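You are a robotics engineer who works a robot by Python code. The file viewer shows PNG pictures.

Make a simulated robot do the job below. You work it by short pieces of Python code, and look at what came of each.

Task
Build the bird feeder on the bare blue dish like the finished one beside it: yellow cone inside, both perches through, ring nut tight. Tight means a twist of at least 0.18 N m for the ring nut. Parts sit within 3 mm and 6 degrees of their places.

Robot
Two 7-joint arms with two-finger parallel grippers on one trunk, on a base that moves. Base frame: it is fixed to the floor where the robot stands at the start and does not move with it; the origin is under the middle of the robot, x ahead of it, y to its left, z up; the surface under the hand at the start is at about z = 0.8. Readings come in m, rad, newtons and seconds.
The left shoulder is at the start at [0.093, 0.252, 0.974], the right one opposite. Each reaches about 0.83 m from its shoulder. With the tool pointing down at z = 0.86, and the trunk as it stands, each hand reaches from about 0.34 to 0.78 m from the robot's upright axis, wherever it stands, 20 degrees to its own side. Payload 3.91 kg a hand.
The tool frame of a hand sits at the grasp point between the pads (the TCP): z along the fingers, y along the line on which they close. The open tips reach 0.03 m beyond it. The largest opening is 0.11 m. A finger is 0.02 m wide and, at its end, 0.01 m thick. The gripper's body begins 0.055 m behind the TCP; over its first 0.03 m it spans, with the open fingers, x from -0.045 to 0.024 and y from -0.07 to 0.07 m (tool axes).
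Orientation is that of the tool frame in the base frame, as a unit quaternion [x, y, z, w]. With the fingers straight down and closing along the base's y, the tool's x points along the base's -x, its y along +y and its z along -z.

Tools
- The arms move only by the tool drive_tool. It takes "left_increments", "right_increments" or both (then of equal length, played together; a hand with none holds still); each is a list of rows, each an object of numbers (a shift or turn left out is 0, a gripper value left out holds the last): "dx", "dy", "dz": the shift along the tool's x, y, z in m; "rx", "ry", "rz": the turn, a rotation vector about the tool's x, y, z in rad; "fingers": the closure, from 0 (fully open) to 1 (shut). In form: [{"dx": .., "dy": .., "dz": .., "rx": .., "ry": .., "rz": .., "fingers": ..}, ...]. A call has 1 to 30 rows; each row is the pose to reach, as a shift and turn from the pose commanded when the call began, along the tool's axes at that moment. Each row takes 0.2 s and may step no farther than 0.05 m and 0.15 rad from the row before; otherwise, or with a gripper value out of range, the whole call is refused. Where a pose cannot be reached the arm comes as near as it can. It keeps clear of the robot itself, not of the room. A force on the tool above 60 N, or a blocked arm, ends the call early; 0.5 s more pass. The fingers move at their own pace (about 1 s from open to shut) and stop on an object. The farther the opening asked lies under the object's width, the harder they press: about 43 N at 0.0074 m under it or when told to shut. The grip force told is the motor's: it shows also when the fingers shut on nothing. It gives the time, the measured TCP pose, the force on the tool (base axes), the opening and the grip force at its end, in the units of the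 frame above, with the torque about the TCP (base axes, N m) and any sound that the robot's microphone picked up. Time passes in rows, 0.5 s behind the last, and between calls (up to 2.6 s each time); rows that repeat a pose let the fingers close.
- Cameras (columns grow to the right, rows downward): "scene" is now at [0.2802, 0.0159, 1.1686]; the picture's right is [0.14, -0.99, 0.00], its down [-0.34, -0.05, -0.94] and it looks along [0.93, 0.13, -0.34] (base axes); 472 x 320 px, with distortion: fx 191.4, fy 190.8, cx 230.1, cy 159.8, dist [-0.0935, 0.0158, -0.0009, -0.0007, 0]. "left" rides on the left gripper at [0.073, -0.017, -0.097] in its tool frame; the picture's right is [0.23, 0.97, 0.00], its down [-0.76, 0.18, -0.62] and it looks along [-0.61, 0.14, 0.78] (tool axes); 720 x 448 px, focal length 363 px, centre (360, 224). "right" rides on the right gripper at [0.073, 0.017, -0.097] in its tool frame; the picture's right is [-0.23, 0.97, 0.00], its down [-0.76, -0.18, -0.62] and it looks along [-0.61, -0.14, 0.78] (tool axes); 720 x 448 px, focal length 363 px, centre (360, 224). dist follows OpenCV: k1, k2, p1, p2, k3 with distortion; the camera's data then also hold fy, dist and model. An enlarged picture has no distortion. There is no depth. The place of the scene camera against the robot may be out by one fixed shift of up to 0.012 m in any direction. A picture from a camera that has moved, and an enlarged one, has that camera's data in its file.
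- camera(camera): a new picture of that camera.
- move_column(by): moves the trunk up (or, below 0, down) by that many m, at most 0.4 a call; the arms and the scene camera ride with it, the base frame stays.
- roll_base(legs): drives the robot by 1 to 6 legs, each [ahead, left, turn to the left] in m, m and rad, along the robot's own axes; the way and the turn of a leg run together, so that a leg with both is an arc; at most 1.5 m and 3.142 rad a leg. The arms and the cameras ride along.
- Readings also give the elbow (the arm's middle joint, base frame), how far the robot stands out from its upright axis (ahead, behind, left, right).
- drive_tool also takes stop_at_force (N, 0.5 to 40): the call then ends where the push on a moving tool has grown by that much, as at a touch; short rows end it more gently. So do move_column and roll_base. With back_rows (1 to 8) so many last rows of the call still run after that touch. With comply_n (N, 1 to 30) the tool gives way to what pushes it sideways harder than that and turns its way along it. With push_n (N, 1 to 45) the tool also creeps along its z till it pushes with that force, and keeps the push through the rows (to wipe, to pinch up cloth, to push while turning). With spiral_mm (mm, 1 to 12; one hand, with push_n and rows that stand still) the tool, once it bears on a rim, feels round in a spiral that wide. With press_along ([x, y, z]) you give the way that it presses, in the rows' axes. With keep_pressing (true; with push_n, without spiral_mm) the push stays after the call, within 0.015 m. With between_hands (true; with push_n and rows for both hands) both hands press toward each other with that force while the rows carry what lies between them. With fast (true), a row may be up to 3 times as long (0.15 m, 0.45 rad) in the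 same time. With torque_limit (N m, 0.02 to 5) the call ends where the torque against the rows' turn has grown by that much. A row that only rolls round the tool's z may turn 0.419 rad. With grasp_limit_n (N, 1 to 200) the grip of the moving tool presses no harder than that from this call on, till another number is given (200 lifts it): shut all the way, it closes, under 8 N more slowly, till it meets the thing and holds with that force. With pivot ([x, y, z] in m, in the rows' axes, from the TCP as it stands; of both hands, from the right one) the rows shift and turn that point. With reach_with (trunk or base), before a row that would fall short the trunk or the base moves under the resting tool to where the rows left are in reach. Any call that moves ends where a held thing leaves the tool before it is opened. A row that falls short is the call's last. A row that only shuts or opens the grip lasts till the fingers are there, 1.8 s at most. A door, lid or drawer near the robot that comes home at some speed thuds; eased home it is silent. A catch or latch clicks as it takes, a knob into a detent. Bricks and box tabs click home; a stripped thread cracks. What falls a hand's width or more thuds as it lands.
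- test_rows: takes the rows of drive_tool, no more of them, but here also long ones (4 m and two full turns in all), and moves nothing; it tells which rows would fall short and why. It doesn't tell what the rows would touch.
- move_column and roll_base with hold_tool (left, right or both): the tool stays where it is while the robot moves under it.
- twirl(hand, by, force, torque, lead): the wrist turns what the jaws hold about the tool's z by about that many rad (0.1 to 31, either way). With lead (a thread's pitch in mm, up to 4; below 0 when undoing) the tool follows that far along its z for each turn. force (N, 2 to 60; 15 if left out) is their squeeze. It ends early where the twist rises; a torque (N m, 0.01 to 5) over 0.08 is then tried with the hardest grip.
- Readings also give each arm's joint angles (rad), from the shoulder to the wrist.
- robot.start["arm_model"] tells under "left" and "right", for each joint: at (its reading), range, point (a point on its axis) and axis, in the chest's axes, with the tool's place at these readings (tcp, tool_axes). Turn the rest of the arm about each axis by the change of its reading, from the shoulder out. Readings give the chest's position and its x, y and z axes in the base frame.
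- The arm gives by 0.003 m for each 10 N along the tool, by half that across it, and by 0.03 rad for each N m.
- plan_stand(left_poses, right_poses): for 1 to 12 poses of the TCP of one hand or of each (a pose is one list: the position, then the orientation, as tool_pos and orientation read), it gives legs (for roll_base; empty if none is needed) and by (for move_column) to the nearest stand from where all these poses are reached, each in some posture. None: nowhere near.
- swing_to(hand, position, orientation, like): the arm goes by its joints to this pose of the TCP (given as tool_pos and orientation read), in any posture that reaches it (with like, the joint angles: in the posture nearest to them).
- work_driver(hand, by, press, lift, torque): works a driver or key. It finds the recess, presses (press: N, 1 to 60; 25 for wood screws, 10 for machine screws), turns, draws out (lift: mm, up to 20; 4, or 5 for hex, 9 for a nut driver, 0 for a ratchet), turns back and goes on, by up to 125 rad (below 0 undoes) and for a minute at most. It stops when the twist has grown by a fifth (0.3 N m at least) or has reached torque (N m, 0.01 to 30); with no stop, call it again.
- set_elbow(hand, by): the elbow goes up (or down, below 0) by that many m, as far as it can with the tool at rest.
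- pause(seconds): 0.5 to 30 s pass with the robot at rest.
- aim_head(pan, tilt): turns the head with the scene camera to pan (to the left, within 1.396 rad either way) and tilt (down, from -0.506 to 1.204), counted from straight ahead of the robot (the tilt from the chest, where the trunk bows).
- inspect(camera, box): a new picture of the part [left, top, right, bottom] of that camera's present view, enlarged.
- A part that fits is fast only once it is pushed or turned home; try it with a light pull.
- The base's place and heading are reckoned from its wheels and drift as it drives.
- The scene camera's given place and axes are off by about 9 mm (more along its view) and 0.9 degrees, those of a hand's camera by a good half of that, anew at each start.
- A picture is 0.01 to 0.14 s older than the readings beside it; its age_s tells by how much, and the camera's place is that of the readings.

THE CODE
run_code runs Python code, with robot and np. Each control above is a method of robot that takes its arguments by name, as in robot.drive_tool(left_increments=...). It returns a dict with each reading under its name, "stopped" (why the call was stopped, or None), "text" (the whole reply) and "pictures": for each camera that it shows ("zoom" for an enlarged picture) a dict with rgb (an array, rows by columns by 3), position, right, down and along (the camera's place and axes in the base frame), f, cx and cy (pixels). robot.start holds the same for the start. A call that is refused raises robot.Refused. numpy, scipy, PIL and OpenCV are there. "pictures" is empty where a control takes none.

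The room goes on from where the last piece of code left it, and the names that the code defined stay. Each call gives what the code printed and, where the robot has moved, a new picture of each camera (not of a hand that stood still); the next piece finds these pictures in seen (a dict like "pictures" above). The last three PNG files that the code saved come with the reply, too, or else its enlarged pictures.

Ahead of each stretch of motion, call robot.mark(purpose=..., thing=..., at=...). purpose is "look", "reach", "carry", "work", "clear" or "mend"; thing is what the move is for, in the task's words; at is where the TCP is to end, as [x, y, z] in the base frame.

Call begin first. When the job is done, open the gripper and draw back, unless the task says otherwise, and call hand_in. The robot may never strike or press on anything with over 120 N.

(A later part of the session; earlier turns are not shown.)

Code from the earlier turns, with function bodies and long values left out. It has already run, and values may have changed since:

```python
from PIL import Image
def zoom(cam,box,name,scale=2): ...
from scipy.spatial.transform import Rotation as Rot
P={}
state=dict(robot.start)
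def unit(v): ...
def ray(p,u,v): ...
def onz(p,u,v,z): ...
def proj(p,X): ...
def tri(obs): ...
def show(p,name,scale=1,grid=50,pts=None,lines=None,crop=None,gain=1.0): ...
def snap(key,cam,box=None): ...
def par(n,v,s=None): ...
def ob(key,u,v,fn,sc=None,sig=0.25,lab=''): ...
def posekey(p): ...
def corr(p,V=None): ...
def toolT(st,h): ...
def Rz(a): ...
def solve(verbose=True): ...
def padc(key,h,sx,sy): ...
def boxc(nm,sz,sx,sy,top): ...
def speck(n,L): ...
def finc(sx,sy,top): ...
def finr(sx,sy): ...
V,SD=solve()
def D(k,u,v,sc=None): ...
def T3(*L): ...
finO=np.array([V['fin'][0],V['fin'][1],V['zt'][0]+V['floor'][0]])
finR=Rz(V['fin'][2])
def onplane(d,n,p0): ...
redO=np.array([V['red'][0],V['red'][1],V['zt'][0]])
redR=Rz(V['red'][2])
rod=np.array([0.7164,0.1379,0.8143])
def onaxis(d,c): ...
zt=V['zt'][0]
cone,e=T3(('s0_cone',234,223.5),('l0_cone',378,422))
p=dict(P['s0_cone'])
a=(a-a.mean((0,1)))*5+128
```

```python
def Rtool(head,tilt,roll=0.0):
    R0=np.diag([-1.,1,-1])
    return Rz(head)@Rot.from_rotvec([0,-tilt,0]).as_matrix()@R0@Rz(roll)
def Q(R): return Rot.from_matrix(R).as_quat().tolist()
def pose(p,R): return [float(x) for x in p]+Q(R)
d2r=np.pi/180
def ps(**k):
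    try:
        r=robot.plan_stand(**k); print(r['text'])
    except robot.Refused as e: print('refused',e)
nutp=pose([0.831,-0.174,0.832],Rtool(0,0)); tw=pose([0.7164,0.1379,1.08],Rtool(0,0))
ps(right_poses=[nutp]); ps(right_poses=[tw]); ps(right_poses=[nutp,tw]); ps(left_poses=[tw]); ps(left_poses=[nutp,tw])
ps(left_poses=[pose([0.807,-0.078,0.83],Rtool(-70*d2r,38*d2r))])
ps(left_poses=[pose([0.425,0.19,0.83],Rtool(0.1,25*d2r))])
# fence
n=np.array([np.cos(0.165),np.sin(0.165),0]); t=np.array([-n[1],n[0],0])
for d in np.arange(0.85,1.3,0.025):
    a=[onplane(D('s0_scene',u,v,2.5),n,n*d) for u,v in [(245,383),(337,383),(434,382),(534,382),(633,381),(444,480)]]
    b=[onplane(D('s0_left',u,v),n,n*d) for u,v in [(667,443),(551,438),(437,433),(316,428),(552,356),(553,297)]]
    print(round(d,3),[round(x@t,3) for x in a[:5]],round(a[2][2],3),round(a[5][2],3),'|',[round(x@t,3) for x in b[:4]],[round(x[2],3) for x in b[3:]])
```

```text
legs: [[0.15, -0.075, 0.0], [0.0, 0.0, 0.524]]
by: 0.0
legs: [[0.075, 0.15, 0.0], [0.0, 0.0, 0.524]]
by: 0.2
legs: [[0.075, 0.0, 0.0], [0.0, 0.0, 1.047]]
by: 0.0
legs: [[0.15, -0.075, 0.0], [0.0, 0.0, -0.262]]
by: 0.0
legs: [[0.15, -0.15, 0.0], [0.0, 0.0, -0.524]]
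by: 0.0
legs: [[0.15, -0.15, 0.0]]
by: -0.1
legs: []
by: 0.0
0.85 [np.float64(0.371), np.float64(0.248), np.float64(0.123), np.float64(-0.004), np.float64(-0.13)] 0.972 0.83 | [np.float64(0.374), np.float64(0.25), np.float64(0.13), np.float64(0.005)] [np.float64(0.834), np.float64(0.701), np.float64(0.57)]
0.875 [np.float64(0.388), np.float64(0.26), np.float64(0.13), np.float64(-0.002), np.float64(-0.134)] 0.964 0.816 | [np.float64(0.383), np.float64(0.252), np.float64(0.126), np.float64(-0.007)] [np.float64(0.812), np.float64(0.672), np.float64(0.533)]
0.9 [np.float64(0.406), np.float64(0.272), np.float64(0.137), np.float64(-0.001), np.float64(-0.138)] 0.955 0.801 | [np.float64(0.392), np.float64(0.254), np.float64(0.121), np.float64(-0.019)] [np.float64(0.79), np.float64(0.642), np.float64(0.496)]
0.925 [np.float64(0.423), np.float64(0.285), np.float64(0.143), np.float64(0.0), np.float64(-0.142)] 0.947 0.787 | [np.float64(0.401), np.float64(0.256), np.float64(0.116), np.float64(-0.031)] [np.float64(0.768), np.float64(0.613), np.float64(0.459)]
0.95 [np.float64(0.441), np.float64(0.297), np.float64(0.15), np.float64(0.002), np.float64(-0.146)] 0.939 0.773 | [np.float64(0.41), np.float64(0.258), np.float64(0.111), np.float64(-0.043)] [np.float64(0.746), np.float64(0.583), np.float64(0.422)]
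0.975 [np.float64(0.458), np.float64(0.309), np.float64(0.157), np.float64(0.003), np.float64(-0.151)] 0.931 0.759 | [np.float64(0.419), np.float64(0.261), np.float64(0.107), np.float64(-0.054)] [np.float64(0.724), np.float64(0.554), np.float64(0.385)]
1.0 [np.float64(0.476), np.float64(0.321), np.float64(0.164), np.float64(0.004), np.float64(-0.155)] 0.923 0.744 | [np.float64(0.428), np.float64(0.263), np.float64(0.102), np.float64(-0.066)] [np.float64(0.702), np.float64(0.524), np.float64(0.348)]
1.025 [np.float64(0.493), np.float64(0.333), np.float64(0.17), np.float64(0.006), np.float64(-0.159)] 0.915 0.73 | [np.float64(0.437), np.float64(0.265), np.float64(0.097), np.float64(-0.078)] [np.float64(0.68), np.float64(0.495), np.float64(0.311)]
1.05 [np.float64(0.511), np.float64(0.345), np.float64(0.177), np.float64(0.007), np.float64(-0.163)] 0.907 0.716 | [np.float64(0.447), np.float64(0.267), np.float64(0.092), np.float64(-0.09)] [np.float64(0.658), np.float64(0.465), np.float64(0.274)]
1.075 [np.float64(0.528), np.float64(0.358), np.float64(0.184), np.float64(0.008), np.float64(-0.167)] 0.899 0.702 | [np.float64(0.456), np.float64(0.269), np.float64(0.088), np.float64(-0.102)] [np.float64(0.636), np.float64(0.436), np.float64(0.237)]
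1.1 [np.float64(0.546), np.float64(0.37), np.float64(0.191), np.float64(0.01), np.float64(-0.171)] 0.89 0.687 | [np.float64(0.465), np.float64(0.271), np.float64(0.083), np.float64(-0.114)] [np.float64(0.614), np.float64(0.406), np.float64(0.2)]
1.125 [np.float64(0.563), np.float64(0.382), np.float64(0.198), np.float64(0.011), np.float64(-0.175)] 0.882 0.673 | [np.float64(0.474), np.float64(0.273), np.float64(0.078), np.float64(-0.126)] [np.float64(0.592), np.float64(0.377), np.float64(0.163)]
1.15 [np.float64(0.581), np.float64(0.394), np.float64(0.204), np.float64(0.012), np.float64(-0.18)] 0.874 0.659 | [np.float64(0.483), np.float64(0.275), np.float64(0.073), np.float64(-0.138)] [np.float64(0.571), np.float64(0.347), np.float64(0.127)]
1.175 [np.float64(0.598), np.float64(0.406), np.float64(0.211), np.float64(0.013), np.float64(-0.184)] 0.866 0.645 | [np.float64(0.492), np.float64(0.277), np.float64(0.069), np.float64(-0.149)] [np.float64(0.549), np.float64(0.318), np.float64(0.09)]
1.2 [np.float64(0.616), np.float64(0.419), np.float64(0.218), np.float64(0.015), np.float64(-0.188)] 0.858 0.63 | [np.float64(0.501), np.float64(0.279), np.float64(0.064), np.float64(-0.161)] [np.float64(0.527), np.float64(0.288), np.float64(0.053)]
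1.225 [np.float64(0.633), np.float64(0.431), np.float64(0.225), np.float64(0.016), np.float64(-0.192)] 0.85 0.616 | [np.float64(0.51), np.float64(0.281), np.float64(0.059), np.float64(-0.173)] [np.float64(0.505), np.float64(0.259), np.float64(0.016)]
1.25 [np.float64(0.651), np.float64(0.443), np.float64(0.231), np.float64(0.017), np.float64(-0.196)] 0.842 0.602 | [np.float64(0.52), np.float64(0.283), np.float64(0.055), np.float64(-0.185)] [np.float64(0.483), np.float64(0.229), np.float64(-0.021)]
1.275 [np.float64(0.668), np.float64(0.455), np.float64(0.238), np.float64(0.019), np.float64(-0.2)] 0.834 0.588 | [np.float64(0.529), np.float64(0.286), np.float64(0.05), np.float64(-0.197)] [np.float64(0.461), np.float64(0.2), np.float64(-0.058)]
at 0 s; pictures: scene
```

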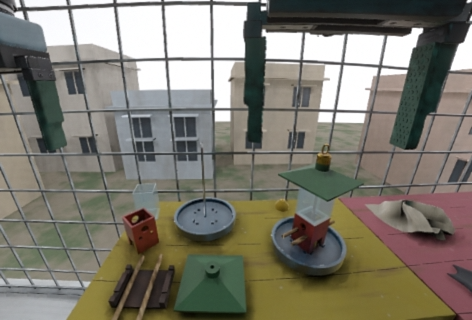

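```python
def upd(r):
    global state
    state.update({k:v for k,v in r.items() if k not in('pictures','text')})
    return r
robot.mark(purpose='look',thing='room for the base and the perches',at=list(state['left_tool_pos']))
r=upd(robot.aim_head(pan=0.2,tilt=1.1)); print(r['text'])
show(snap('s1','scene'),'z1.png',2.5,gain=1.5)
```

```text
time_s: 1.1
left_tool_pos: [0.444, 0.2949, 1.1294]
left_orientation: [0.001, 1.0, 0.0, 0.0]
left_wrist_force: [-0.7, -0.6, -0.1]
left_wrist_torque: [0.0, -0.04, 0.01]
left_opening: 0.11
left_grip_force: 0.1
left_joint angles: [0.358, 2.457, 0.792, 1.571, 2.438, -1.803, 0.602]
left_elbow: [0.1898, 0.4467, 1.229]
right_tool_pos: [0.4284, -0.0493, 1.1497]
right_orientation: [0.0, 1.0, 0.001, 0.0]
right_wrist_force: [0.0, 0.3, -0.7]
right_wrist_torque: [0.02, -0.01, -0.03]
right_opening: 0.1101
right_grip_force: 0.1
right_joint angles: [2.934, 0.25, -1.391, 1.351, -0.911, 2.011, -1.822]
right_elbow: [0.3378, -0.3035, 1.1967]
trunk travel left (down, up): [-0.232, 0.282]
robot x, y, heading: [-0.002, 0.0006, 0.001]
stands out: [0.496, 0.322, 0.527, 0.377]
chest position: [0.0772, 0.0007, 0.9857]
chest axes: [[0.7969, 0.0, -0.6041], [0.0, 1.0, 0.0], [0.6041, 0.0, 0.7969]]
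head pan, tilt: [0.15, 0.501]
cut short: leg 1
at 1 s; pictures: scene, z1.png
```

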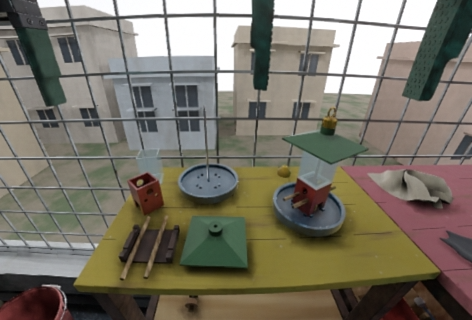

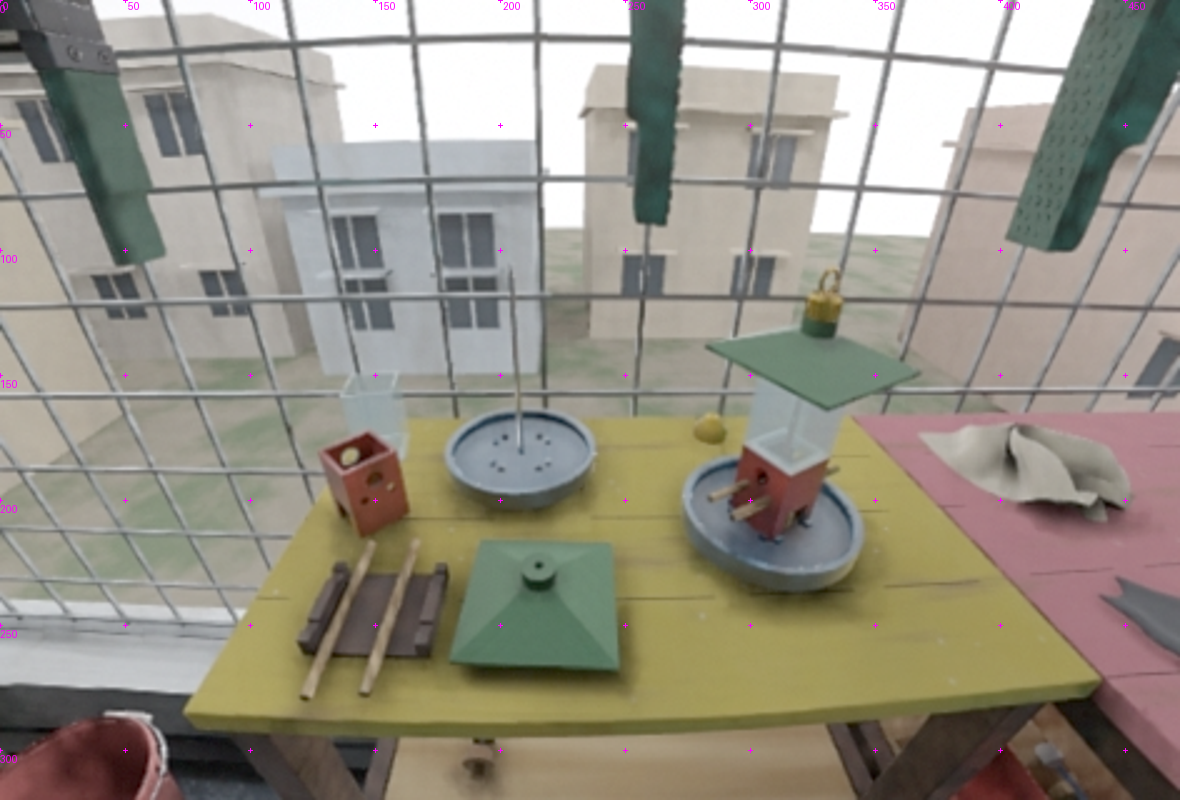

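```python
AM=robot.start['arm_model']
def rotm(a,th):
    K=np.array([[0,-a[2],a[1]],[a[2],0,-a[0]],[-a[1],a[0],0]]); return np.eye(3)+np.sin(th)*K+(1-np.cos(th))*K@K
AMn={h:dict(at=np.array(AM[h]['at']),rng=np.array(AM[h]['range']),pt=np.array(AM[h]['point']),ax=np.array([unit(a) for a in AM[h]['axis']]),tcp=np.array(AM[h]['tcp']),R=np.array(AM[h]['tool_axes']).T) for h in AM}
def chest(st=None):
    st=st or state
    return np.array(st['chest position']),np.array(st['chest axes']).T
def fk(h,q,ch=None):
    m=AMn[h]; t,R=ch if ch is not None else chest(); t=t.copy();R=R.copy()
    pts=[];axs=[]
    for i in range(7):
        pts.append(t+R@m['pt'][i]); axs.append(R@m['ax'][i])
        Ri=rotm(m['ax'][i],q[i]-m['at'][i])
        t=t+R@(m['pt'][i]-Ri@m['pt'][i]); R=R@Ri
    return t+R@m['tcp'],R@m['R'],np.array(pts),np.array(axs)
for h in ['left','right']:
    p,R,pts,axs=fk(h,state[h+'_joint angles']); print(p,Q(R)); print(pts); print(axs)
def ik(h,p,R,q0,ch=None,it=100,center=0.0,margin=0.03):
    m=AMn[h]; q=np.array(q0,float); lo,hi=m['rng'][:,0]+margin,m['rng'][:,1]-margin
    for k in range(it):
        pp,RR,pts,axs=fk(h,q,ch)
        e=np.r_[p-pp,0.3*Rot.from_matrix(R@RR.T).as_rotvec()]
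        if np.linalg.norm(e)<2e-5 and (center==0 or k>it-15): break
        J=np.vstack([np.cross(axs,pp-pts).T,0.3*axs.T])
        act=np.ones(7)
        for _ in range(3):
            Ja=J*act; Ji=Ja.T@np.linalg.inv(Ja@Ja.T+1e-4*np.eye(6)); dq=Ji@e
            if center and k<it-15:
                x=(q-(lo+hi)/2)/((hi-lo)/2); dq+=act*((np.eye(7)-Ji@Ja)@(-center*x**5))
            bad=((q+dq<lo)&(q<=lo+1e-9))|((q+dq>hi)&(q>=hi-1e-9))
            if not (bad&(act>0)).any(): break
            act[bad]=0
        s=np.abs(dq).max(); 
        if s>0.3: dq*=0.3/s
        q=np.clip(q+dq,lo,hi)
    return q,np.linalg.norm(e)
show(snap('s1_perch','scene',[95,208,205,284]),'z1.png',2)
t,R=toolT(P['s0_rf']['state'],'right')
for u,v in [(135,100),(133,20),(920,30),(60,62),(48,135),(48,200),(48,440),(60,450),(60,565),(937,97),(905,175)]:
    for xx in [0.024,0.012]:
        print((u,v),R.T@(onplane(D('s0_rf',u,v),R[:,0],t+R[:,0]*xx)-t),end=' ')
    print()
for u,v in [(85,517),(980,380),(0,640),(1079,497),(300,645),(1079,556),(1022,360)]:
    print((u,v),R.T@(onplane(D('s0_right',u,v),R[:,0],t+R[:,0]*0.024)-t))
```

```text
[0.444  0.2962 1.1303] [0.0002157010092888554, 0.9999999521531306, 0.00016801751069846183, -0.00014469598160655114]
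[[0.0931 0.1827 0.9736]
 [0.0931 0.2527 0.9736]
 [0.1153 0.3158 1.0477]
 [0.1911 0.4466 1.2275]
 [0.2766 0.4114 1.2723]
 [0.4441 0.2962 1.3203]
 [0.4441 0.2962 1.2654]]
[[ 0.     -1.      0.    ]
 [ 0.958   0.     -0.2866]
 [-0.222  -0.6324 -0.7421]
 [ 0.5546  0.5441 -0.6295]
 [-0.8019  0.5515 -0.2298]
 [-0.5666 -0.824  -0.0001]
 [ 0.0003 -0.0003  1.    ]]
[ 0.4288 -0.0494  1.1513] [6.672803196641384e-05, 0.9999998379424843, -0.0002529539007621346, 0.0005056448348475863]
[[ 0.0931 -0.1813  0.9736]
 [ 0.0931 -0.2513  0.9736]
 [ 0.1662 -0.276   1.037 ]
 [ 0.3387 -0.305   1.1938]
 [ 0.3817 -0.2324  1.2523]
 [ 0.4287 -0.0493  1.3413]
 [ 0.4287 -0.0493  1.2863]]
[[ 0.     -1.      0.    ]
 [ 0.6554  0.     -0.7553]
 [ 0.7318 -0.2473  0.635 ]
 [-0.6782 -0.1733  0.7141]
 [ 0.2246  0.8764  0.4259]
 [-0.9686  0.2487 -0.0011]
 [ 0.001  -0.0005 -1.    ]]
(135, 100) [ 0.024   0.0554 -0.0545] (135, 100) [ 0.012   0.0549 -0.0586] 
(133, 20) [ 0.024   0.0566 -0.0649] (133, 20) [ 0.012   0.0562 -0.0699] 
(920, 30) [ 0.024  -0.0539 -0.0584] (920, 30) [ 0.012  -0.0645 -0.0629] 
(60, 62) [ 0.024   0.0679 -0.06  ] (60, 62) [ 0.012   0.0686 -0.0646] 
(48, 135) [ 0.024   0.0696 -0.0502] (48, 135) [ 0.012   0.0704 -0.0539] 
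(48, 200) [ 0.024   0.0693 -0.0408] (48, 200) [ 0.012   0.07   -0.0437] 
(48, 440) [ 0.024   0.068  -0.0007] (48, 440) [0.012  0.0687 0.0001] 
(60, 450) [0.024  0.0656 0.0011] (60, 450) [0.012  0.066  0.0021] 
(60, 565) [0.024  0.0647 0.0243] (60, 565) [0.012  0.0651 0.0274] 
(937, 97) [ 0.024  -0.0595 -0.0505] (937, 97) [ 0.012  -0.0706 -0.0542] 
(905, 175) [ 0.024  -0.0596 -0.0409] (905, 175) [ 0.012  -0.0707 -0.0438] 
(85, 517) [ 0.024  -0.0533 -0.0568]
(980, 380) [ 0.024   0.0543 -0.0569]
(0, 640) [ 0.024  -0.0523 -0.0721]
(1079, 497) [ 0.024   0.0537 -0.0709]
(300, 645) [ 0.024  -0.0151 -0.0761]
(1079, 556) [ 0.024   0.0503 -0.0757]
(1022, 360) [ 0.024   0.0594 -0.0551]
at 1 s; pictures: z1.png
```

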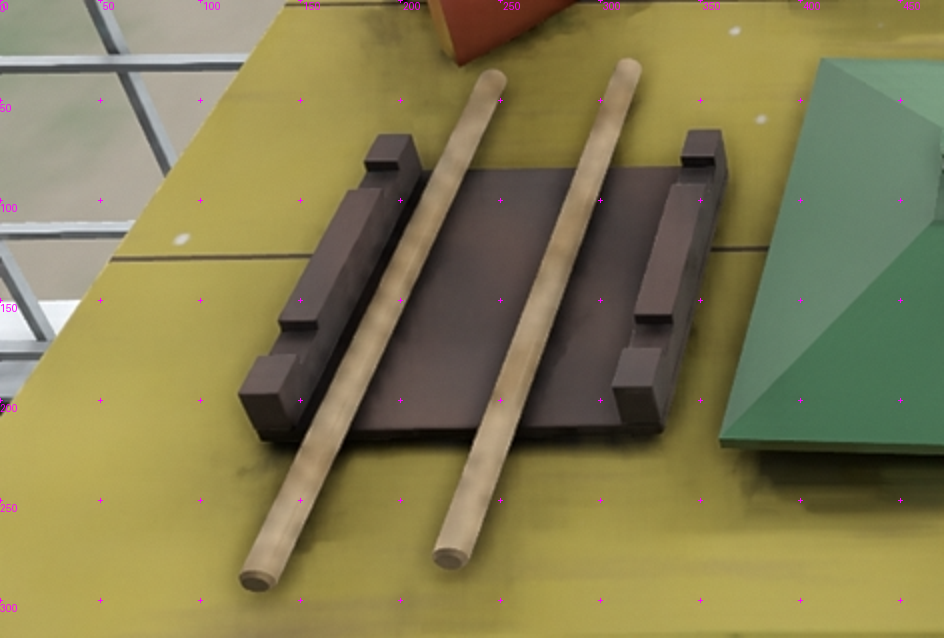

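```python
r=upd(robot.aim_head(pan=0.75,tilt=0.5)); print(r['head pan, tilt'],r['stopped'])
r=upd(robot.aim_head(pan=0.75,tilt=1.2)); print(r['head pan, tilt'],r['stopped'])
show(snap('s2','scene'),'z1.png',2.5,gain=1.6)
print(P['s2']['position'],P['s2']['along'],P['s1']['position'])
```

```text
[0.15, 0.501] None
[0.15, 0.501] None
[0.2762 0.0169 1.1512] [ 0.867   0.1317 -0.4806] [0.2763 0.0169 1.1512]
at 3 s; pictures: scene, z1.png
```

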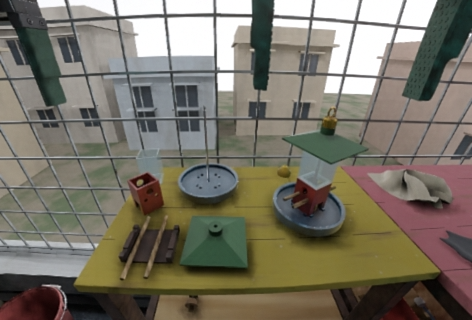

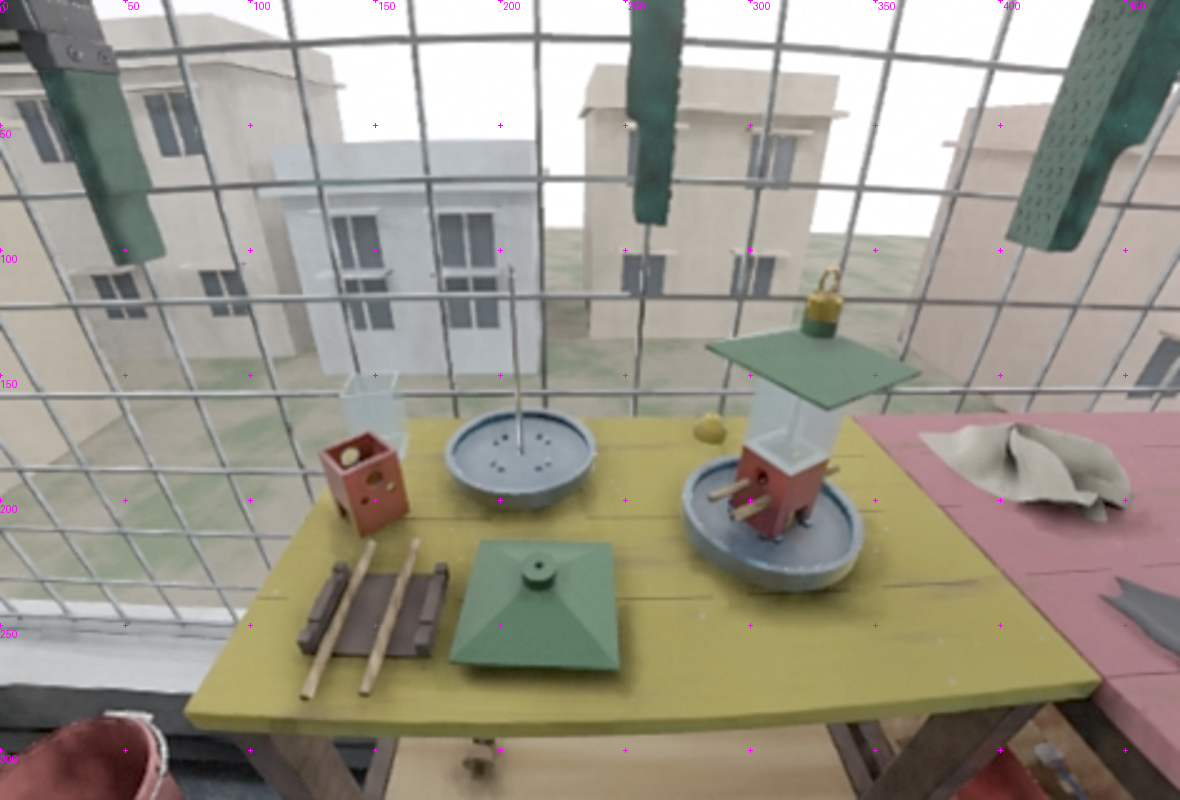

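```python
print(r['text'][-200:])
nF=np.array([np.cos(0.165),np.sin(0.165),0]); dF=0.846
def boxpts(c,yaw,hw,z0,z1,n=6):
    s=np.linspace(-hw,hw,n); e=np.array([[a,b] for a in s for b in s if abs(a)==hw or abs(b)==hw])
    e=e@Rz(yaw)[:2,:2].T+np.array(c)[:2]
    return np.array([[x,y,z] for x,y in e for z in np.linspace(z0,z1,max(1,int((z1-z0)/0.015)+1))])
def cylpts(c,r,z0,z1,n=16):
    return np.array([[c[0]+r*np.cos(a),c[1]+r*np.sin(a),z] for a in np.linspace(0,2*np.pi,n,endpoint=False) for z in np.linspace(z0,z1,max(1,int((z1-z0)/0.008)+1))])
fin=V['fin']
OBST={'fin':np.vstack([boxpts(fin,fin[2],0.062,0.985,0.985,12),boxpts(fin,fin[2],0.028,0.82,0.98),cylpts(fin,0.014,1.0,1.065,8),cylpts(fin,0.085,0.828,0.828,32),[finO+finR@[sx*0.075,sy*0.014,0.042] for sx in(-1,1) for sy in(-1,1)]]),
 'rod':cylpts(rod,0.003,0.815,1.037,4),'dish':cylpts(rod,0.083,0.828,0.828,48),
 'tube':boxpts(V['tube'],V['tube'][2],0.028,0.8,0.898),'red':boxpts(V['red'],V['red'][2],0.028,0.8,0.881),
 'roof':np.vstack([cylpts(V['roof'],0.014,0.848,0.848),boxpts(V['roof'],V['roof'][2],0.062,0.812,0.812,10),boxpts(V['roof'],V['roof'][2],0.038,0.823,0.823,8)])}
def dbox(X,lo,hi):
    d=np.maximum(np.maximum(np.array(lo)-X,X-np.array(hi)),0); return np.linalg.norm(d,axis=1).min()
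def dseg(X,a,b):
    t=np.clip((X-a)@(b-a)/((b-a)@(b-a)),0,1); return np.linalg.norm(X-a-t[:,None]*(b-a),axis=1).min()
def clear(h,p,R,op,elbow=None,skip=()):
    out={}
    cam=np.array([0.08,-0.017 if h=='left' else 0.017,-0.106])
    boxes={'fing+':([-.01,op/2,-.055],[.01,op/2+.014,.03]),'fing-':([-.01,-op/2-.014,-.055],[.01,-op/2,.03]),'body':([-.045,-.057,-.09],[.024,.057,-.055])}
    w=p-0.19*R[:,2]
    for n,X in OBST.items():
        if n in skip: continue
        L=(X-p)@R
        d={k:dbox(L,*b) for k,b in boxes.items()}
        d['cam']=np.linalg.norm(L-cam,axis=1).min()-0.03
        d['wrist']=dseg(L,np.array([0,0,-.11]),np.array([0,0,-.19]))-0.052
        if elbow is not None: d['fore']=dseg(X,w,elbow)-0.055
        k=min(d,key=d.get); out[n]=(k,round(float(d[k]),3))
    cs=np.array([[b[i][0],b[j][1],b[k][2]] for b in boxes.values() for i in(0,1) for j in(0,1) for k in(0,1)])@R.T+p
    out['fence']=('g',round(float(min(dF-(cs@nF).max(),dF-(p+R@cam)@nF-0.03,dF-w@nF-0.052)),3))
    out['camz']=('c',round(float((p+R@cam)[2]-0.03-0.8),3))
    return out
def stand(x,y,th,dz=0,dxs=0):
    t0=np.array([0.0792+dxs,0.0,0.9857+dz]);R0=np.array(robot.start['chest axes']).T
    return np.array([x,y,0])+Rz(th)@t0,Rz(th)@R0
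def tcp_at(g,R,loc): return np.array(g)-R@np.array(loc)
def report(h,L,ch,q0):
    q=np.array(q0)
    for nm,g,R,loc,op,skip in L:
        p=tcp_at(g,R,loc); q,e=ik(h,p,R,q,ch,center=0.1)
        _,_,pts,_=fk(h,q,ch)
        c=clear(h,p,R,op,pts[3],skip)
        print(nm,'err %.4f'%e,q.round(2),'elb',pts[3].round(2),{k:v for k,v in c.items() if v[1]<0.04})
LP=[('conepick',[0.812,-0.0905,0.803],Rtool(-0.95,36*d2r),[0.008,0,0.03],0.062,()),
    ('conetop',[0.7164,0.1379,1.05],Rtool(-0.6,36*d2r),[0.008,0,0.03],0.044,('rod',)),
    ('conedown',[0.7164,0.1379,0.817],Rtool(-0.6,36*d2r),[0.008,0,0.03],0.044,()),
    ('conedown0',[0.7164,0.1379,0.817],Rtool(0.0,36*d2r),[0.008,0,0.03],0.044,()),
    ('redpick',[0.607,0.271,0.865],Rtool(0.965,36*d2r),[0,0,0.025],0.08,('red',)),
    ('redtop',[0.7164,0.1379,1.11],Rtool(0.195,36*d2r),[0,0,0.025],0.056,('red',)),
    ('reddown',[0.7164,0.1379,0.879],Rtool(0.195,36*d2r),[0,0,0.025],0.056,('red',)),
    ('perchpick',[0.43,0.23,0.809],Rtool(0.1,25*d2r),[0,0,0.024],0.03,('red',)),
    ('perchin',[0.66,0.13,0.856],Rtool(0.195,25*d2r),[0,0,0.024],0.03,('red',)),
    ('tubepick',[0.71,0.309,0.88],Rtool(0.326,36*d2r),[0,0,0.025],0.08,('red','tube')),
    ('tubetop',[0.7164,0.1379,1.13],Rtool(0.195,36*d2r),[0,0,0.025],0.056,('red','tube')),
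    ('roofpick',[0.525,0.076,0.842],Rtool(0.117,25*d2r),[0,0,0.024],0.05,('red','tube','roof')),
    ('rooftop',[0.7164,0.1379,1.09],Rtool(0.195,25*d2r),[0,0,0.024],0.05,('red','tube','roof'))]
for s in [(0.08,-0.2,0),(0.07,-0.12,0),(0.08,-0.1,-0.1)]:
    print(s); report('left',LP,stand(*s),state['left_joint angles'])
```

```text
s out: [0.496, 0.322, 0.527, 0.377]
chest position: [0.0772, 0.0007, 0.9857]
chest axes: [[0.7969, 0.0, -0.6041], [0.0, 1.0, 0.0], [0.6041, 0.0, 0.7969]]
head pan, tilt: [0.15, 0.501]
cut short: leg 1
(0.08, -0.2, 0)
conepick err 0.0630 [-0.94  2.54  1.63  1.27  1.66 -0.98 -0.21] elb [0.47 0.22 0.97] {'fin': ('fing-', 0.033), 'rod': ('fore', 0.031), 'dish': ('cam', 0.031), 'fence': ('g', 0.012)}
conetop err 0.0000 [-0.24  2.2   1.33  1.37  2.   -1.34 -0.14] elb [0.35 0.3  1.11] {}
conedown err 0.0000 [-0.41  2.05  0.97  1.7   1.84 -0.78 -0.1 ] elb [0.34 0.34 1.04] {'rod': ('body', 0.006), 'red': ('cam', 0.007)}
conedown0 err 0.0000 [-0.32  2.15  0.87  1.87  1.29 -0.89  0.99] elb [0.35 0.32 1.07] {'rod': ('body', 0.005), 'roof': ('cam', 0.035)}
redpick err 0.0000 [ 0.1   2.07  0.53  2.05  1.28 -1.42  1.79] elb [0.29 0.34 1.11] {}
redtop err 0.0000 [-0.03  2.38  1.17  1.43  1.71 -1.46  0.78] elb [0.35 0.26 1.17] {}
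reddown err 0.0000 [-0.27  2.19  0.96  1.87  1.33 -1.11  1.16] elb [0.36 0.31 1.09] {'rod': ('body', 0.008)}
perchpick err 0.0228 [-0.44  1.19  1.34  2.48  1.42 -1.5   0.63] elb [0.09 0.37 0.92] {}
perchin err 0.0000 [-0.24  2.15  0.95  1.96  1.49 -1.21  1.12] elb [0.34 0.32 1.09] {'dish': ('fing+', 0.022)}
tubepick err 0.0000 [-0.13  1.96  0.78  1.67  1.4  -1.05  0.83] elb [0.29 0.35 1.06] {}
tubetop err 0.0000 [-0.02  2.41  1.19  1.36  1.72 -1.49  0.74] elb [0.35 0.25 1.18] {}
roofpick err 0.0000 [-0.01  2.06  0.82  2.47  1.44 -1.25  1.44] elb [0.3  0.34 1.1 ] {}
rooftop err 0.0000 [-0.1   2.45  1.18  1.26  1.82 -1.58  0.68] elb [0.37 0.24 1.17] {}
(0.07, -0.12, 0)
conepick err 0.1641 [-1.02  2.54  1.76  1.3   1.43 -1.01  0.03] elb [0.45 0.3  0.95] {'fin': ('fing-', 0.033), 'rod': ('fore', 0.016), 'dish': ('cam', 0.031), 'fence': ('g', 0.012)}
conetop err 0.0000 [-0.28  2.33  1.37  1.42  1.95 -1.28  0.03] elb [0.37 0.35 1.12] {}
conedown err 0.0000 [-0.47  2.21  1.03  1.75  1.7  -0.74  0.17] elb [0.37 0.38 1.06] {'rod': ('body', 0.006), 'red': ('cam', 0.007)}
conedown0 err 0.0000 [-0.46  2.31  1.04  1.87  1.23 -0.99  1.17] elb [0.39 0.36 1.07] {'rod': ('body', 0.005), 'roof': ('cam', 0.035)}
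redpick err 0.0000 [-0.09  2.23  0.75  2.08  1.35 -1.49  1.99] elb [0.33 0.38 1.12] {}
redtop err 0.0000 [-0.11  2.53  1.28  1.4   1.67 -1.5   0.92] elb [0.37 0.3  1.18] {}
reddown err 0.0000 [-0.4   2.36  1.12  1.84  1.3  -1.2   1.32] elb [0.39 0.35 1.09] {'rod': ('body', 0.008)}
perchpick err 0.0564 [-0.49  1.52  1.33  2.48  1.45 -1.48  0.96] elb [0.18 0.47 0.97] {}
perchin err 0.0000 [-0.36  2.34  1.09  1.93  1.48 -1.25  1.3 ] elb [0.38 0.35 1.09] {'dish': ('fing+', 0.022)}
tubepick err 0.0000 [-0.21  2.09  0.87  1.76  1.34 -1.1   1.06] elb [0.32 0.41 1.08] {}
tubetop err 0.0009 [-0.26  2.54  1.57  1.34  1.51 -1.67  0.88] elb [0.4  0.3  1.15] {}
roofpick err 0.0000 [-0.26  2.32  1.1   2.41  1.45 -1.3   1.69] elb [0.37 0.36 1.11] {}
rooftop err 0.0201 [-0.41  2.54  1.72  1.26  1.51 -1.81  0.86] elb [0.42 0.3  1.12] {}
(0.08, -0.1, -0.1)
conepick err 0.0861 [-1.02  2.54  1.77  1.34  1.44 -1.03  0.04] elb [0.5  0.28 0.95] {'fin': ('fing-', 0.033), 'rod': ('fore', 0.01), 'dish': ('cam', 0.031), 'red': ('fore', 0.029), 'fence': ('g', 0.012)}
conetop err 0.0000 [-0.17  2.19  1.3   1.58  1.92 -1.3   0.14] elb [0.39 0.38 1.12] {}
conedown err 0.0000 [-0.33  2.07  0.9   1.9   1.6  -0.75  0.3 ] elb [0.39 0.41 1.06] {'rod': ('body', 0.006), 'red': ('cam', 0.007)}
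conedown0 err 0.0000 [-0.34  2.2   0.92  2.01  1.19 -1.03  1.28] elb [0.41 0.38 1.08] {'rod': ('body', 0.005), 'roof': ('cam', 0.035)}
redpick err 0.0000 [ 0.12  2.17  0.54  2.21  1.37 -1.5   2.07] elb [0.35 0.39 1.13] {}
redtop err 0.0000 [ 0.02  2.43  1.16  1.54  1.7  -1.51  1.01] elb [0.39 0.32 1.18] {}
reddown err 0.0000 [-0.27  2.26  1.    1.98  1.29 -1.23  1.41] elb [0.42 0.36 1.1 ] {'rod': ('body', 0.008)}
perchpick err 0.0854 [-0.77  1.38  1.66  2.48  1.54 -1.51  0.91] elb [0.2  0.48 0.97] {}
perchin err 0.0000 [-0.26  2.22  1.    2.06  1.47 -1.29  1.4 ] elb [0.41 0.37 1.1 ] {'dish': ('fing+', 0.022)}
tubepick err 0.0000 [-0.02  1.92  0.73  1.91  1.28 -1.19  1.12] elb [0.33 0.43 1.06] {}
tubetop err 0.0000 [ 0.03  2.45  1.18  1.48  1.72 -1.55  0.97] elb [0.39 0.31 1.19] {}
roofpick err 0.0083 [-0.2   2.27  1.06  2.48  1.48 -1.34  1.78] elb [0.41 0.36 1.12] {}
rooftop err 0.0000 [-0.05  2.47  1.18  1.4   1.83 -1.61  0.92] elb [0.41 0.31 1.18] {}
at 3 s; pictures: none, as the robot has not moved
```

```python
def pk1(a,u,v):
    u=u-a*(a@u);v=v-a*(a@v); return np.arctan2(a@np.cross(u,v),u@v)
def dec3(a1,a2,a3,R):
    # R=R1(t1)R2(t2)R3(t3)
    v=R@a3; c=np.clip(a1@v,-1,1); t0=pk1(a2,a3,a1); out=[]
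    for s in(1,-1):
        t2=t0+s*np.arccos(c); R2=rotm(a2,t2); t1=pk1(a1,R2@a3,v); R3=(rotm(a1,t1)@R2).T@R
        out.append(np.array([t1,t2,pk1(a3,a2,R3@a2)]))
    return out
def wrapq(q,rng):
    mid=rng.mean(1); return (q-mid+np.pi)%(2*np.pi)-np.pi+mid
def ikall(h,p,R,ch,psis=np.radians(np.arange(-180,180,10))):
    m=AMn[h]; t,Rc=ch; S=m['pt'][1];E=m['pt'][3];W=m['pt'][5];ax=m['ax']
    Rt=Rc.T@R@m['R'].T; w=Rc.T@(p-t)+Rt@(W-m['tcp']); d=np.linalg.norm(w-S)
    u=W-E;v=S-E;a=ax[3]; up=u-a*(a@u);vp=v-a*(a@v); dp2=d*d-(a@(u-v))**2
    c=(up@up+vp@vp-dp2)/(2*np.linalg.norm(up)*np.linalg.norm(vp))
    if abs(c)>1: return [],d
    t0=pk1(a,u,v); cand=[(t0+s*np.arccos(c)+np.pi)%(2*np.pi)-np.pi for s in(1,-1)]
    cand=[x for x in cand if 0.17<x+m['at'][3]<m['rng'][3,1]]
    if not cand: return [],d
    t4=max(cand); R4=rotm(a,t4); W4=E+R4@u
    e1=unit(W4-S); e2=unit((E-S)-e1*(e1@(E-S))); F=np.stack([e1,e2,np.cross(e1,e2)],1)
    f1=unit(w-S); zz=Rc.T@[0,0,1.]; f2=unit(zz-f1*(f1@zz)); G=np.stack([f1,f2,np.cross(f1,f2)],1)
    out=[]
    for psi in psis:
        Rs=rotm(f1,psi)@G@F.T; Rw=(Rs@R4).T@Rt
        for s in dec3(*ax[:3],Rs):
            for ww in dec3(*ax[4:],Rw):
                q=wrapq(np.r_[s,t4,ww]+m['at'],m['rng']); mg=min((q-m['rng'][:,0]).min(),(m['rng'][:,1]-q).min())
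                if mg>0: out.append((psi,q,mg,t+Rc@(S+Rs@(E-S))))
    return out,d
def rep2(h,L,ch,branch=None,wb=None):
    for nm,g,R,loc,op,skip in L:
        p=tcp_at(g,R,loc); sol,d=ikall(h,p,R,ch)
        txt=''
        for br,f in(('N',lambda q:q[1]<np.pi/2),('F',lambda q:q[1]>np.pi/2)):
            if branch and br!=branch: continue
            s=[x for x in sol if f(x[1]) and abs(x[0])<1.9 and (wb is None or np.sign(x[1][5])==wb)]
            if s:
                b=max(s,key=lambda x:x[2]); c=clear(h,p,R,op,b[3],skip)
                txt+=' %s psi[%d,%d] mg %.2f @%d %s %s'%(br,np.degrees(min(x[0] for x in s)),np.degrees(max(x[0] for x in s)),b[2],np.degrees(b[0]),b[1].round(1),{k:v for k,v in c.items() if v[1]<0.03})
        print(nm,'d %.3f'%d,txt)
for s in [(0.06,-0.2,0),(0.05,-0.15,-0.2),(0.05,-0.25,-0.2)]:
    print(s); rep2('left',LP,stand(*s),wb=-1)
```

```text
(0.06, -0.2, 0)
conepick d 0.587  N psi[-100,40] mg 0.81 @-100 [ 2.1  0.4 -1.4  1.   1.7 -1.1 -0.4] {'fence': ('g', 0.012)}
conetop d 0.550  N psi[-100,90] mg 0.25 @-100 [ 2.7  0.9 -1.5  1.3  1.9 -1.4 -0.2] {} F psi[-100,-50] mg 0.32 @-100 [-0.4  2.2  1.6  1.3  1.9 -1.4 -0.2] {}
conedown d 0.486  N psi[-100,59] mg 0.90 @-100 [ 2.   1.1 -1.3  1.6  1.5 -1.1 -0.1] {'rod': ('body', 0.006), 'red': ('cam', 0.007)} F psi[-100,-40] mg 0.49 @-80 [-0.6  2.1  1.2  1.6  1.8 -0.9 -0.1] {'rod': ('body', 0.006), 'red': ('cam', 0.007)}
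conedown0 d 0.448  N psi[-100,40] mg 0.72 @-100 [ 2.   1.  -1.3  1.8  1.1 -1.3  0.8] {'rod': ('body', 0.005)} F psi[-100,-40] mg 0.44 @-80 [-0.6  2.1  1.2  1.8  1.2 -1.   0.9] {'rod': ('body', 0.005)}
redpick d 0.402  N psi[-100,-80] mg 0.28 @-90 [ 2.5  1.2 -1.7  2.   1.1 -1.7  1.6] {} F psi[-100,-40] mg 0.50 @-70 [-0.   2.1  0.7  2.   1.3 -1.4  1.8] {}
redtop d 0.540  N psi[-100,-90] mg 0.21 @-100 [ 2.8  0.7 -1.4  1.3  1.4 -1.7  0.7] {} F psi[-100,-59] mg 0.17 @-90 [-0.2  2.4  1.5  1.3  1.5 -1.6  0.7] {}
reddown d 0.449  N psi[-100,-70] mg 0.54 @-100 [ 2.2  1.  -1.3  1.8  1.1 -1.5  1. ] {'rod': ('body', 0.008)} F psi[-100,-40] mg 0.41 @-90 [-0.7  2.2  1.5  1.8  1.2 -1.3  1. ] {'rod': ('body', 0.008)}
perchpick d 0.252 
perchin d 0.427  N psi[-100,-70] mg 0.53 @-90 [ 2.4  1.  -1.6  1.9  1.3 -1.4  1. ] {'dish': ('fing+', 0.022)} F psi[-100,-40] mg 0.45 @-90 [-0.7  2.1  1.5  1.9  1.3 -1.4  1. ] {'dish': ('fing+', 0.022)}
tubepick d 0.493  N psi[-100,100] mg 0.68 @-100 [ 2.2  1.2 -1.3  1.6  1.2 -1.3  0.7] {} F psi[-100,-29] mg 0.58 @-80 [-0.3  2.   1.   1.6  1.4 -1.1  0.8] {}
tubetop d 0.551  N psi[-100,-90] mg 0.17 @-100 [ 2.8  0.7 -1.5  1.3  1.4 -1.7  0.7] {} F psi[-100,-59] mg 0.14 @-90 [-0.2  2.4  1.5  1.3  1.6 -1.6  0.7] {}
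roofpick d 0.287  N psi[-100,-80] mg 0.11 @-100 [ 2.1  1.1 -1.2  2.4  1.3 -1.7  1.3] {} F psi[-100,-40] mg 0.11 @-90 [-0.7  2.   1.5  2.4  1.4 -1.5  1.4] {}
rooftop d 0.569  N psi[-100,-80] mg 0.21 @-100 [ 2.7  0.7 -1.4  1.2  1.5 -1.8  0.6] {} F psi[-100,-70] mg 0.09 @-90 [-0.3  2.5  1.5  1.2  1.6 -1.7  0.6] {}
(0.05, -0.15, -0.2)
conepick d 0.552  N psi[-100,50] mg 0.85 @-100 [ 2.1  0.7 -1.4  1.3  1.6 -1.1 -0.2] {'rod': ('fore', 0.027), 'fence': ('g', 0.012)} F psi[-100,-59] mg 0.10 @-90 [-0.9  2.5  1.6  1.3  1.7 -1.  -0.2] {'rod': ('fore', 0.027), 'fence': ('g', 0.012)}
conetop d 0.512  N psi[-100,90] mg 0.12 @80 [ 2.7 -0.3  1.5  1.5 -1.4 -1.9 -1.5] {} F psi[-100,-50] mg 0.55 @-100 [-0.2  2.   1.4  1.5  1.9 -1.4 -0. ] {}
conedown d 0.442  N psi[-100,100] mg 0.70 @-100 [ 1.8  1.3 -1.   1.8  1.5 -1.1  0.1] {'rod': ('body', 0.006), 'red': ('cam', 0.007)} F psi[-90,-40] mg 0.70 @-80 [-0.2  1.8  0.8  1.8  1.7 -0.8  0.1] {'rod': ('body', 0.006), 'red': ('cam', 0.007)}
conedown0 d 0.406  N psi[-100,50] mg 0.55 @-100 [ 1.9  1.2 -1.1  2.   1.1 -1.4  0.9] {'rod': ('body', 0.005)} F psi[-90,-29] mg 0.55 @-80 [-0.4  1.9  1.   2.   1.2 -1.1  1. ] {'rod': ('body', 0.005)}
redpick d 0.359  N psi[-100,-100] mg 0.07 @-100 [ 1.9  1.4 -1.   2.1  1.  -1.9  1.7] {} F psi[-90,-29] mg 0.37 @-70 [ 0.5  2.   0.2  2.1  1.3 -1.5  1.9] {}
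redtop d 0.507  N psi[-100,-100] mg 0.06 @-100 [ 2.9  0.9 -1.6  1.5  1.4 -1.8  0.9] {} F psi[-100,-50] mg 0.36 @-90 [-0.   2.2  1.3  1.5  1.6 -1.6  0.9] {}
reddown d 0.408  N psi[-100,-80] mg 0.46 @-100 [ 2.2  1.2 -1.3  2.   1.1 -1.5  1.1] {'rod': ('body', 0.008)} F psi[-100,-40] mg 0.56 @-90 [-0.6  1.9  1.4  2.   1.2 -1.4  1.2] {'rod': ('body', 0.008)}
perchpick d 0.207 
perchin d 0.387  N psi[-100,-80] mg 0.39 @-90 [ 2.6  1.2 -1.7  2.   1.3 -1.5  1.2] {'dish': ('fing+', 0.022)} F psi[-100,-40] mg 0.47 @-90 [-0.6  1.9  1.4  2.   1.3 -1.5  1.2] {'dish': ('fing+', 0.022)}
tubepick d 0.448  N psi[-100,100] mg 0.62 @-100 [ 2.1  1.5 -1.2  1.8  1.2 -1.4  0.8] {} F psi[-100,-29] mg 0.72 @-90 [ 0.1  1.7  0.6  1.8  1.2 -1.3  0.9] {}
tubetop d 0.519  N psi[-100,-100] mg 0.03 @-100 [ 2.9  0.9 -1.6  1.4  1.4 -1.8  0.8] {} F psi[-100,-50] mg 0.32 @-90 [-0.   2.2  1.3  1.4  1.6 -1.7  0.8] {}
roofpick d 0.250 
rooftop d 0.536  N psi[-100,100] mg 0.11 @-100 [ 2.9  0.9 -1.6  1.4  1.5 -1.9  0.8] {} F psi[-100,-50] mg 0.27 @-90 [-0.1  2.3  1.3  1.4  1.7 -1.7  0.8] {}
(0.05, -0.25, -0.2)
conepick d 0.548  N psi[-100,100] mg 0.87 @-100 [ 2.1  0.9 -1.3  1.3  1.7 -1.1 -0.4] {'fence': ('g', 0.012)} F psi[-100,-50] mg 0.28 @-80 [-0.7  2.3  1.3  1.3  2.  -0.9 -0.4] {'fence': ('g', 0.012)}
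conetop d 0.545  N psi[59,80] mg 0.15 @70 [ 2.8 -0.   1.5  1.3 -1.5 -1.8 -1.6] {} F psi[-100,-50] mg 0.56 @-90 [ 0.2  2.   0.8  1.3  2.1 -1.4 -0.3] {}
conedown d 0.481  N psi[-100,100] mg 0.87 @-100 [ 1.5  1.4 -0.7  1.6  1.7 -1.1 -0.3] {'rod': ('body', 0.006), 'red': ('cam', 0.007)} F psi[-90,-20] mg 0.81 @-80 [ 0.1  1.8  0.4  1.6  1.9 -0.9 -0.3] {'rod': ('body', 0.006), 'red': ('cam', 0.007)}
conedown0 d 0.432  N psi[-100,100] mg 0.66 @-100 [ 1.6  1.4 -0.8  1.9  1.2 -1.2  0.6] {'rod': ('body', 0.005)} F psi[-90,-20] mg 0.66 @-80 [ 0.1  1.8  0.5  1.9  1.3 -1.   0.7] {'rod': ('body', 0.005)}
redpick d 0.396  N psi[-100,100] mg 0.27 @-100 [-0.3  1.5  1.2  2.   1.  -1.7  1.4] {} F psi[-100,-29] mg 0.51 @-80 [ 1.   1.8 -0.4  2.   1.2 -1.5  1.5] {}
redtop d 0.523  N psi[70,100] mg 0.21 @100 [ 2.6 -0.2  1.1  1.4 -1.4 -1.7 -0.8] {} F psi[-100,-50] mg 0.46 @-90 [ 0.2  2.1  0.9  1.4  1.6 -1.5  0.6] {}
reddown d 0.429  N psi[-100,100] mg 0.60 @-100 [ 2.1  1.4 -1.2  1.9  1.2 -1.4  0.9] {'rod': ('body', 0.008)} F psi[-100,-29] mg 0.64 @-90 [-0.3  1.8  1.1  1.9  1.2 -1.3  0.9] {'rod': ('body', 0.008)}
perchpick d 0.285  N psi[-100,90] mg 0.10 @-100 [-0.8  0.8  1.6  2.4  1.5 -1.4  0.4] {} F psi[-100,-50] mg 0.10 @-100 [ 2.4  2.3 -1.5  2.4  1.5 -1.4  0.4] {}
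perchin d 0.408  N psi[-100,100] mg 0.47 @-100 [ 2.   1.4 -1.1  2.   1.3 -1.5  0.9] {'dish': ('fing+', 0.022)} F psi[-100,-29] mg 0.56 @-90 [-0.1  1.7  0.9  2.   1.4 -1.4  0.9] {'dish': ('fing+', 0.022)}
tubepick d 0.498  N psi[-100,100] mg 0.49 @100 [ 2.2  0.1  1.3  1.6 -1.  -1.5 -1.1] {} F psi[-100,-20] mg 0.87 @-90 [ 0.7  1.7  0.   1.6  1.4 -1.1  0.6] {}
tubetop d 0.535  N psi[70,100] mg 0.23 @100 [ 2.6 -0.2  1.1  1.4 -1.4 -1.8 -0.8] {} F psi[-100,-50] mg 0.42 @-90 [ 0.2  2.1  1.   1.4  1.7 -1.6  0.6] {}
roofpick d 0.265  N psi[-100,-100] mg 0.03 @-100 [-0.4  1.5  1.3  2.5  1.4 -1.6  1.1] {} F psi[-100,-40] mg 0.03 @-100 [ 2.8  1.7 -1.8  2.5  1.4 -1.6  1.1] {}
rooftop d 0.552  N psi[70,100] mg 0.24 @90 [ 2.7 -0.2  1.3  1.3 -1.6 -1.7 -0.8] {} F psi[-100,-50] mg 0.34 @-80 [ 0.2  2.2  0.8  1.3  1.8 -1.6  0.5] {}
at 3 s; pictures: none, as the robot has not moved
```

```python
for nm,l in [('R near',('s1_perch',451,560)),('L near',('s1_perch',258,583)),('R far',('s1_perch',629,68)),('L far',('s1_perch',493,80))]: print(nm,onz(*D(*l),0.8092))
for l,z in [(('s1_perch',664,426),0.805),(('s1_perch',259,431),0.805),(('s1_perch',279,398),0.819),(('s1_perch',239,399),0.819),(('s1_perch',299,430),0.805),(('s1_perch',412,135),0.819)]: print(onz(*D(*l),z))
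print(T3(('s1_perch',412,135),('l0_perch',659,508),('r0_perch',743,319)))
LP2=[x for x in LP if x[0] not in('conedown0',)]+[('perchpick2',[0.437,0.19,0.809],Rtool(0.1,25*d2r),[0,0,0.024],0.03,('red',))]
res=[]
psis=np.radians([-100,-90,-80,-70,-60])
for x in np.arange(-0.04,0.09,0.02):
  for y in np.arange(-0.35,-0.14,0.05):
    for th in np.arange(-0.4,0.01,0.1):
        ch=stand(x,y,th); ms=[];ds=[]
        for nm,g,R,loc,op,skip in LP2:
            sol,d=ikall('left',tcp_at(g,R,loc),R,ch,psis)
            s=[a[2] for a in sol if a[1][0]<1.3 and a[1][5]<0]
            ms.append(max(s) if s else -1); ds.append(d)
            if not s: break
        res.append((min(ms),x,y,th,max(ds),np.round(ms,2)))
res.sort(key=lambda a:-a[0])
for a in res[:14]: print(np.round(a[:5],3),a[5])
```

```text
R near [0.4219 0.1803 0.8092]
L near [0.4112 0.22   0.8092]
R far [0.568  0.2047 0.8092]
L far [0.557  0.2448 0.8092]
[0.4607 0.1472 0.805 ]
[0.4451 0.2456 0.805 ]
[0.446  0.2365 0.819 ]
[0.4444 0.2459 0.819 ]
[0.4468 0.236  0.805 ]
[0.5252 0.2504 0.819 ]
(array([0.5249, 0.2497, 0.8202]), [0.53, 0.45, 0.25])
[ 0.339 -0.02  -0.35  -0.3    0.638] [0.34 0.41 0.67 0.74 0.49 0.86 0.37 0.76 0.82 0.44 0.37 0.34 0.39]
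[ 0.338 -0.02  -0.35  -0.4    0.633] [0.47 0.46 0.78 0.48 0.51 0.74 0.35 0.7  0.84 0.47 0.34 0.4  0.36]
[ 0.308  0.    -0.35  -0.3    0.623] [0.41 0.47 0.83 0.61 0.49 0.88 0.37 0.75 0.87 0.46 0.31 0.39 0.38]
[ 0.302 -0.04  -0.3   -0.4    0.62 ] [0.39 0.51 0.9  0.59 0.49 0.86 0.37 0.74 0.87 0.45 0.3  0.38 0.34]
[ 0.291  0.    -0.35  -0.4    0.619] [0.51 0.49 0.76 0.44 0.51 0.7  0.35 0.57 0.76 0.48 0.29 0.43 0.36]
[ 0.282  0.02  -0.35  -0.2    0.616] [0.31 0.47 0.72 0.71 0.47 0.83 0.39 0.75 0.82 0.44 0.28 0.36 0.35]
[ 0.273 -0.02  -0.3   -0.3    0.612] [0.3  0.51 0.76 0.66 0.46 0.84 0.38 0.76 0.86 0.44 0.27 0.37 0.29]
[ 0.252  0.02  -0.35  -0.3    0.609] [0.46 0.5  0.87 0.57 0.51 0.86 0.36 0.72 0.87 0.46 0.25 0.4  0.36]
[ 0.241 -0.02  -0.3   -0.4    0.605] [0.46 0.54 0.83 0.46 0.51 0.85 0.36 0.71 0.76 0.47 0.24 0.4  0.3 ]
[ 0.239  0.02  -0.35  -0.4    0.605] [0.6  0.49 0.6  0.39 0.51 0.57 0.35 0.53 0.65 0.47 0.24 0.43 0.35]
[ 0.23   0.    -0.35  -0.2    0.631] [0.23 0.41 0.7  0.71 0.44 0.78 0.4  0.74 0.76 0.38 0.34 0.3  0.39]
[ 0.224  0.04  -0.35  -0.2    0.602] [0.38 0.53 0.73 0.71 0.48 0.86 0.38 0.75 0.86 0.44 0.22 0.38 0.32]
[ 0.21   0.    -0.3   -0.3    0.597] [0.38 0.55 0.92 0.6  0.48 0.83 0.35 0.75 0.87 0.44 0.21 0.38 0.24]
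[ 0.209 -0.04  -0.3   -0.3    0.627] [0.21 0.45 0.74 0.66 0.45 0.8  0.39 0.75 0.81 0.39 0.34 0.31 0.33]
at 3 s; pictures: none, as the robot has not moved
```

```python
from scipy.spatial.transform import Slerp
from scipy.ndimage import gaussian_filter1d
def cur(h): return toolT(state,h)
def path(h,wps,v=0.04,w=0.12,smooth=0.03,start=None):
    """wps: list of (p,R). Rounded corners, eased ends. Returns list of (p,R)."""
    W=[start or cur(h)]+[(np.array(p,float),R) for p,R in wps]
    L=[max(np.linalg.norm(b[0]-a[0])/v,Rot.from_matrix(a[1].T@b[1]).magnitude()/w,1e-4) for a,b in zip(W,W[1:])]
    S=np.r_[0,np.cumsum(L)]; s=np.linspace(0,S[-1],400)
    Pp=np.stack([np.interp(s,S,[x[0][i] for x in W]) for i in range(3)],1)
    Qq=Slerp(S,Rot.from_matrix([x[1] for x in W]))(np.clip(s,0,S[-1])).as_quat()
    for i in range(1,len(Qq)):
        if Qq[i]@Qq[i-1]<0: Qq[i]*=-1
    X=np.c_[Pp,Qq]
    if len(W)>2 and smooth:
        sg=min(smooth/v/(s[1]-s[0]),90); Xe=np.vstack([2*X[0]-X[:0:-1],X,2*X[-1]-X[-2::-1]])
        X=gaussian_filter1d(Xe,sg,axis=0)[399:799]
    n=int(np.ceil(S[-1]+1.2))
    sp=np.minimum(1,np.minimum(np.arange(1,n+1),np.arange(n,0,-1))/2.2); u=np.cumsum(sp)/sp.sum()*S[-1]
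    Y=np.stack([np.interp(u,s,X[:,i]) for i in range(7)],1)
    return [(y[:3],Rot.from_quat(y[3:]).as_matrix()) for y in Y]
def rows(h,pl,op=None):
    t,R=cur(h); out=[]
    for p,Rr in pl:
        d=R.T@(p-t); r=Rot.from_matrix(R.T@Rr).as_rotvec()
        o=dict(zip(['dx','dy','dz','rx','ry','rz'],map(float,np.r_[d,r])))
        if op is not None: o['fingers']=float(np.clip(1-op/0.11,0,1))
        out.append(o)
    return out
def test(h,pl):
    rr=rows(h,pl); 
    if len(rr)>30: rr=[rr[i] for i in np.linspace(0,len(rr)-1,30).round().astype(int)]
    print(len(pl),'rows:',robot.test_rows(**{h+'_increments':rr})['text'])
def brief(r,h):
    t,R=cur(h)
    print('t',r['time_s'],'stop',r['stopped'],'pos',t,'head/tilt %.4f %.4f'%(np.arctan2(-R[0,1],R[1,1]),np.arccos(-R[2,2])),'yz %.4f'%R[2,1],'F',r.get(h+'_wrist_force'),'T',r.get(h+'_wrist_torque'),'op',r.get(h+'_opening'),r.get(h+'_grip_force'),'q',r.get(h+'_joint angles'),'elb',r.get(h+'_elbow'),'chest',r.get('chest position'))
    for l in r['text'].split('\n'):
        if l.split(':')[0] not in robot.start: print('  !',l)
def go(h,pl,op=None,**k):
    r=upd(robot.drive_tool(**{h+'_increments':rows(h,pl,op)},**k)); brief(r,h)
    t,R=cur(h); print('   off target mm',((t-pl[-1][0])*1000).round(1),'mrad',(Rot.from_matrix(R@pl[-1][1].T).as_rotvec()*1000).round(1))
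    return r
def pclear(h,pl,op,skip=(),lim=0.03):
    m={}
    for i,(p,R) in enumerate(pl):
        for k,v in clear(h,p,R,op,None,skip).items():
            if k not in m or v[1]<m[k][1]: m[k]=(v[0],v[1],i)
    print({k:v for k,v in m.items() if v[1]<lim})
pl=path('right',[([0.48,-0.33,1.14],Rtool(0,0))]); test('right',pl)
```

```text
9 rows: right hand would fall short: row 3, 4, 5, 6, 7, 8, 9 (row 3: joint 1, 6 at its end (1 is at the shoulder); short by 0.012 m and 0.0 rad; another posture of the arm reaches the last pose; with reach_with the robot looks for a place from which the rows are in reach)
at 3 s; pictures: scene
```

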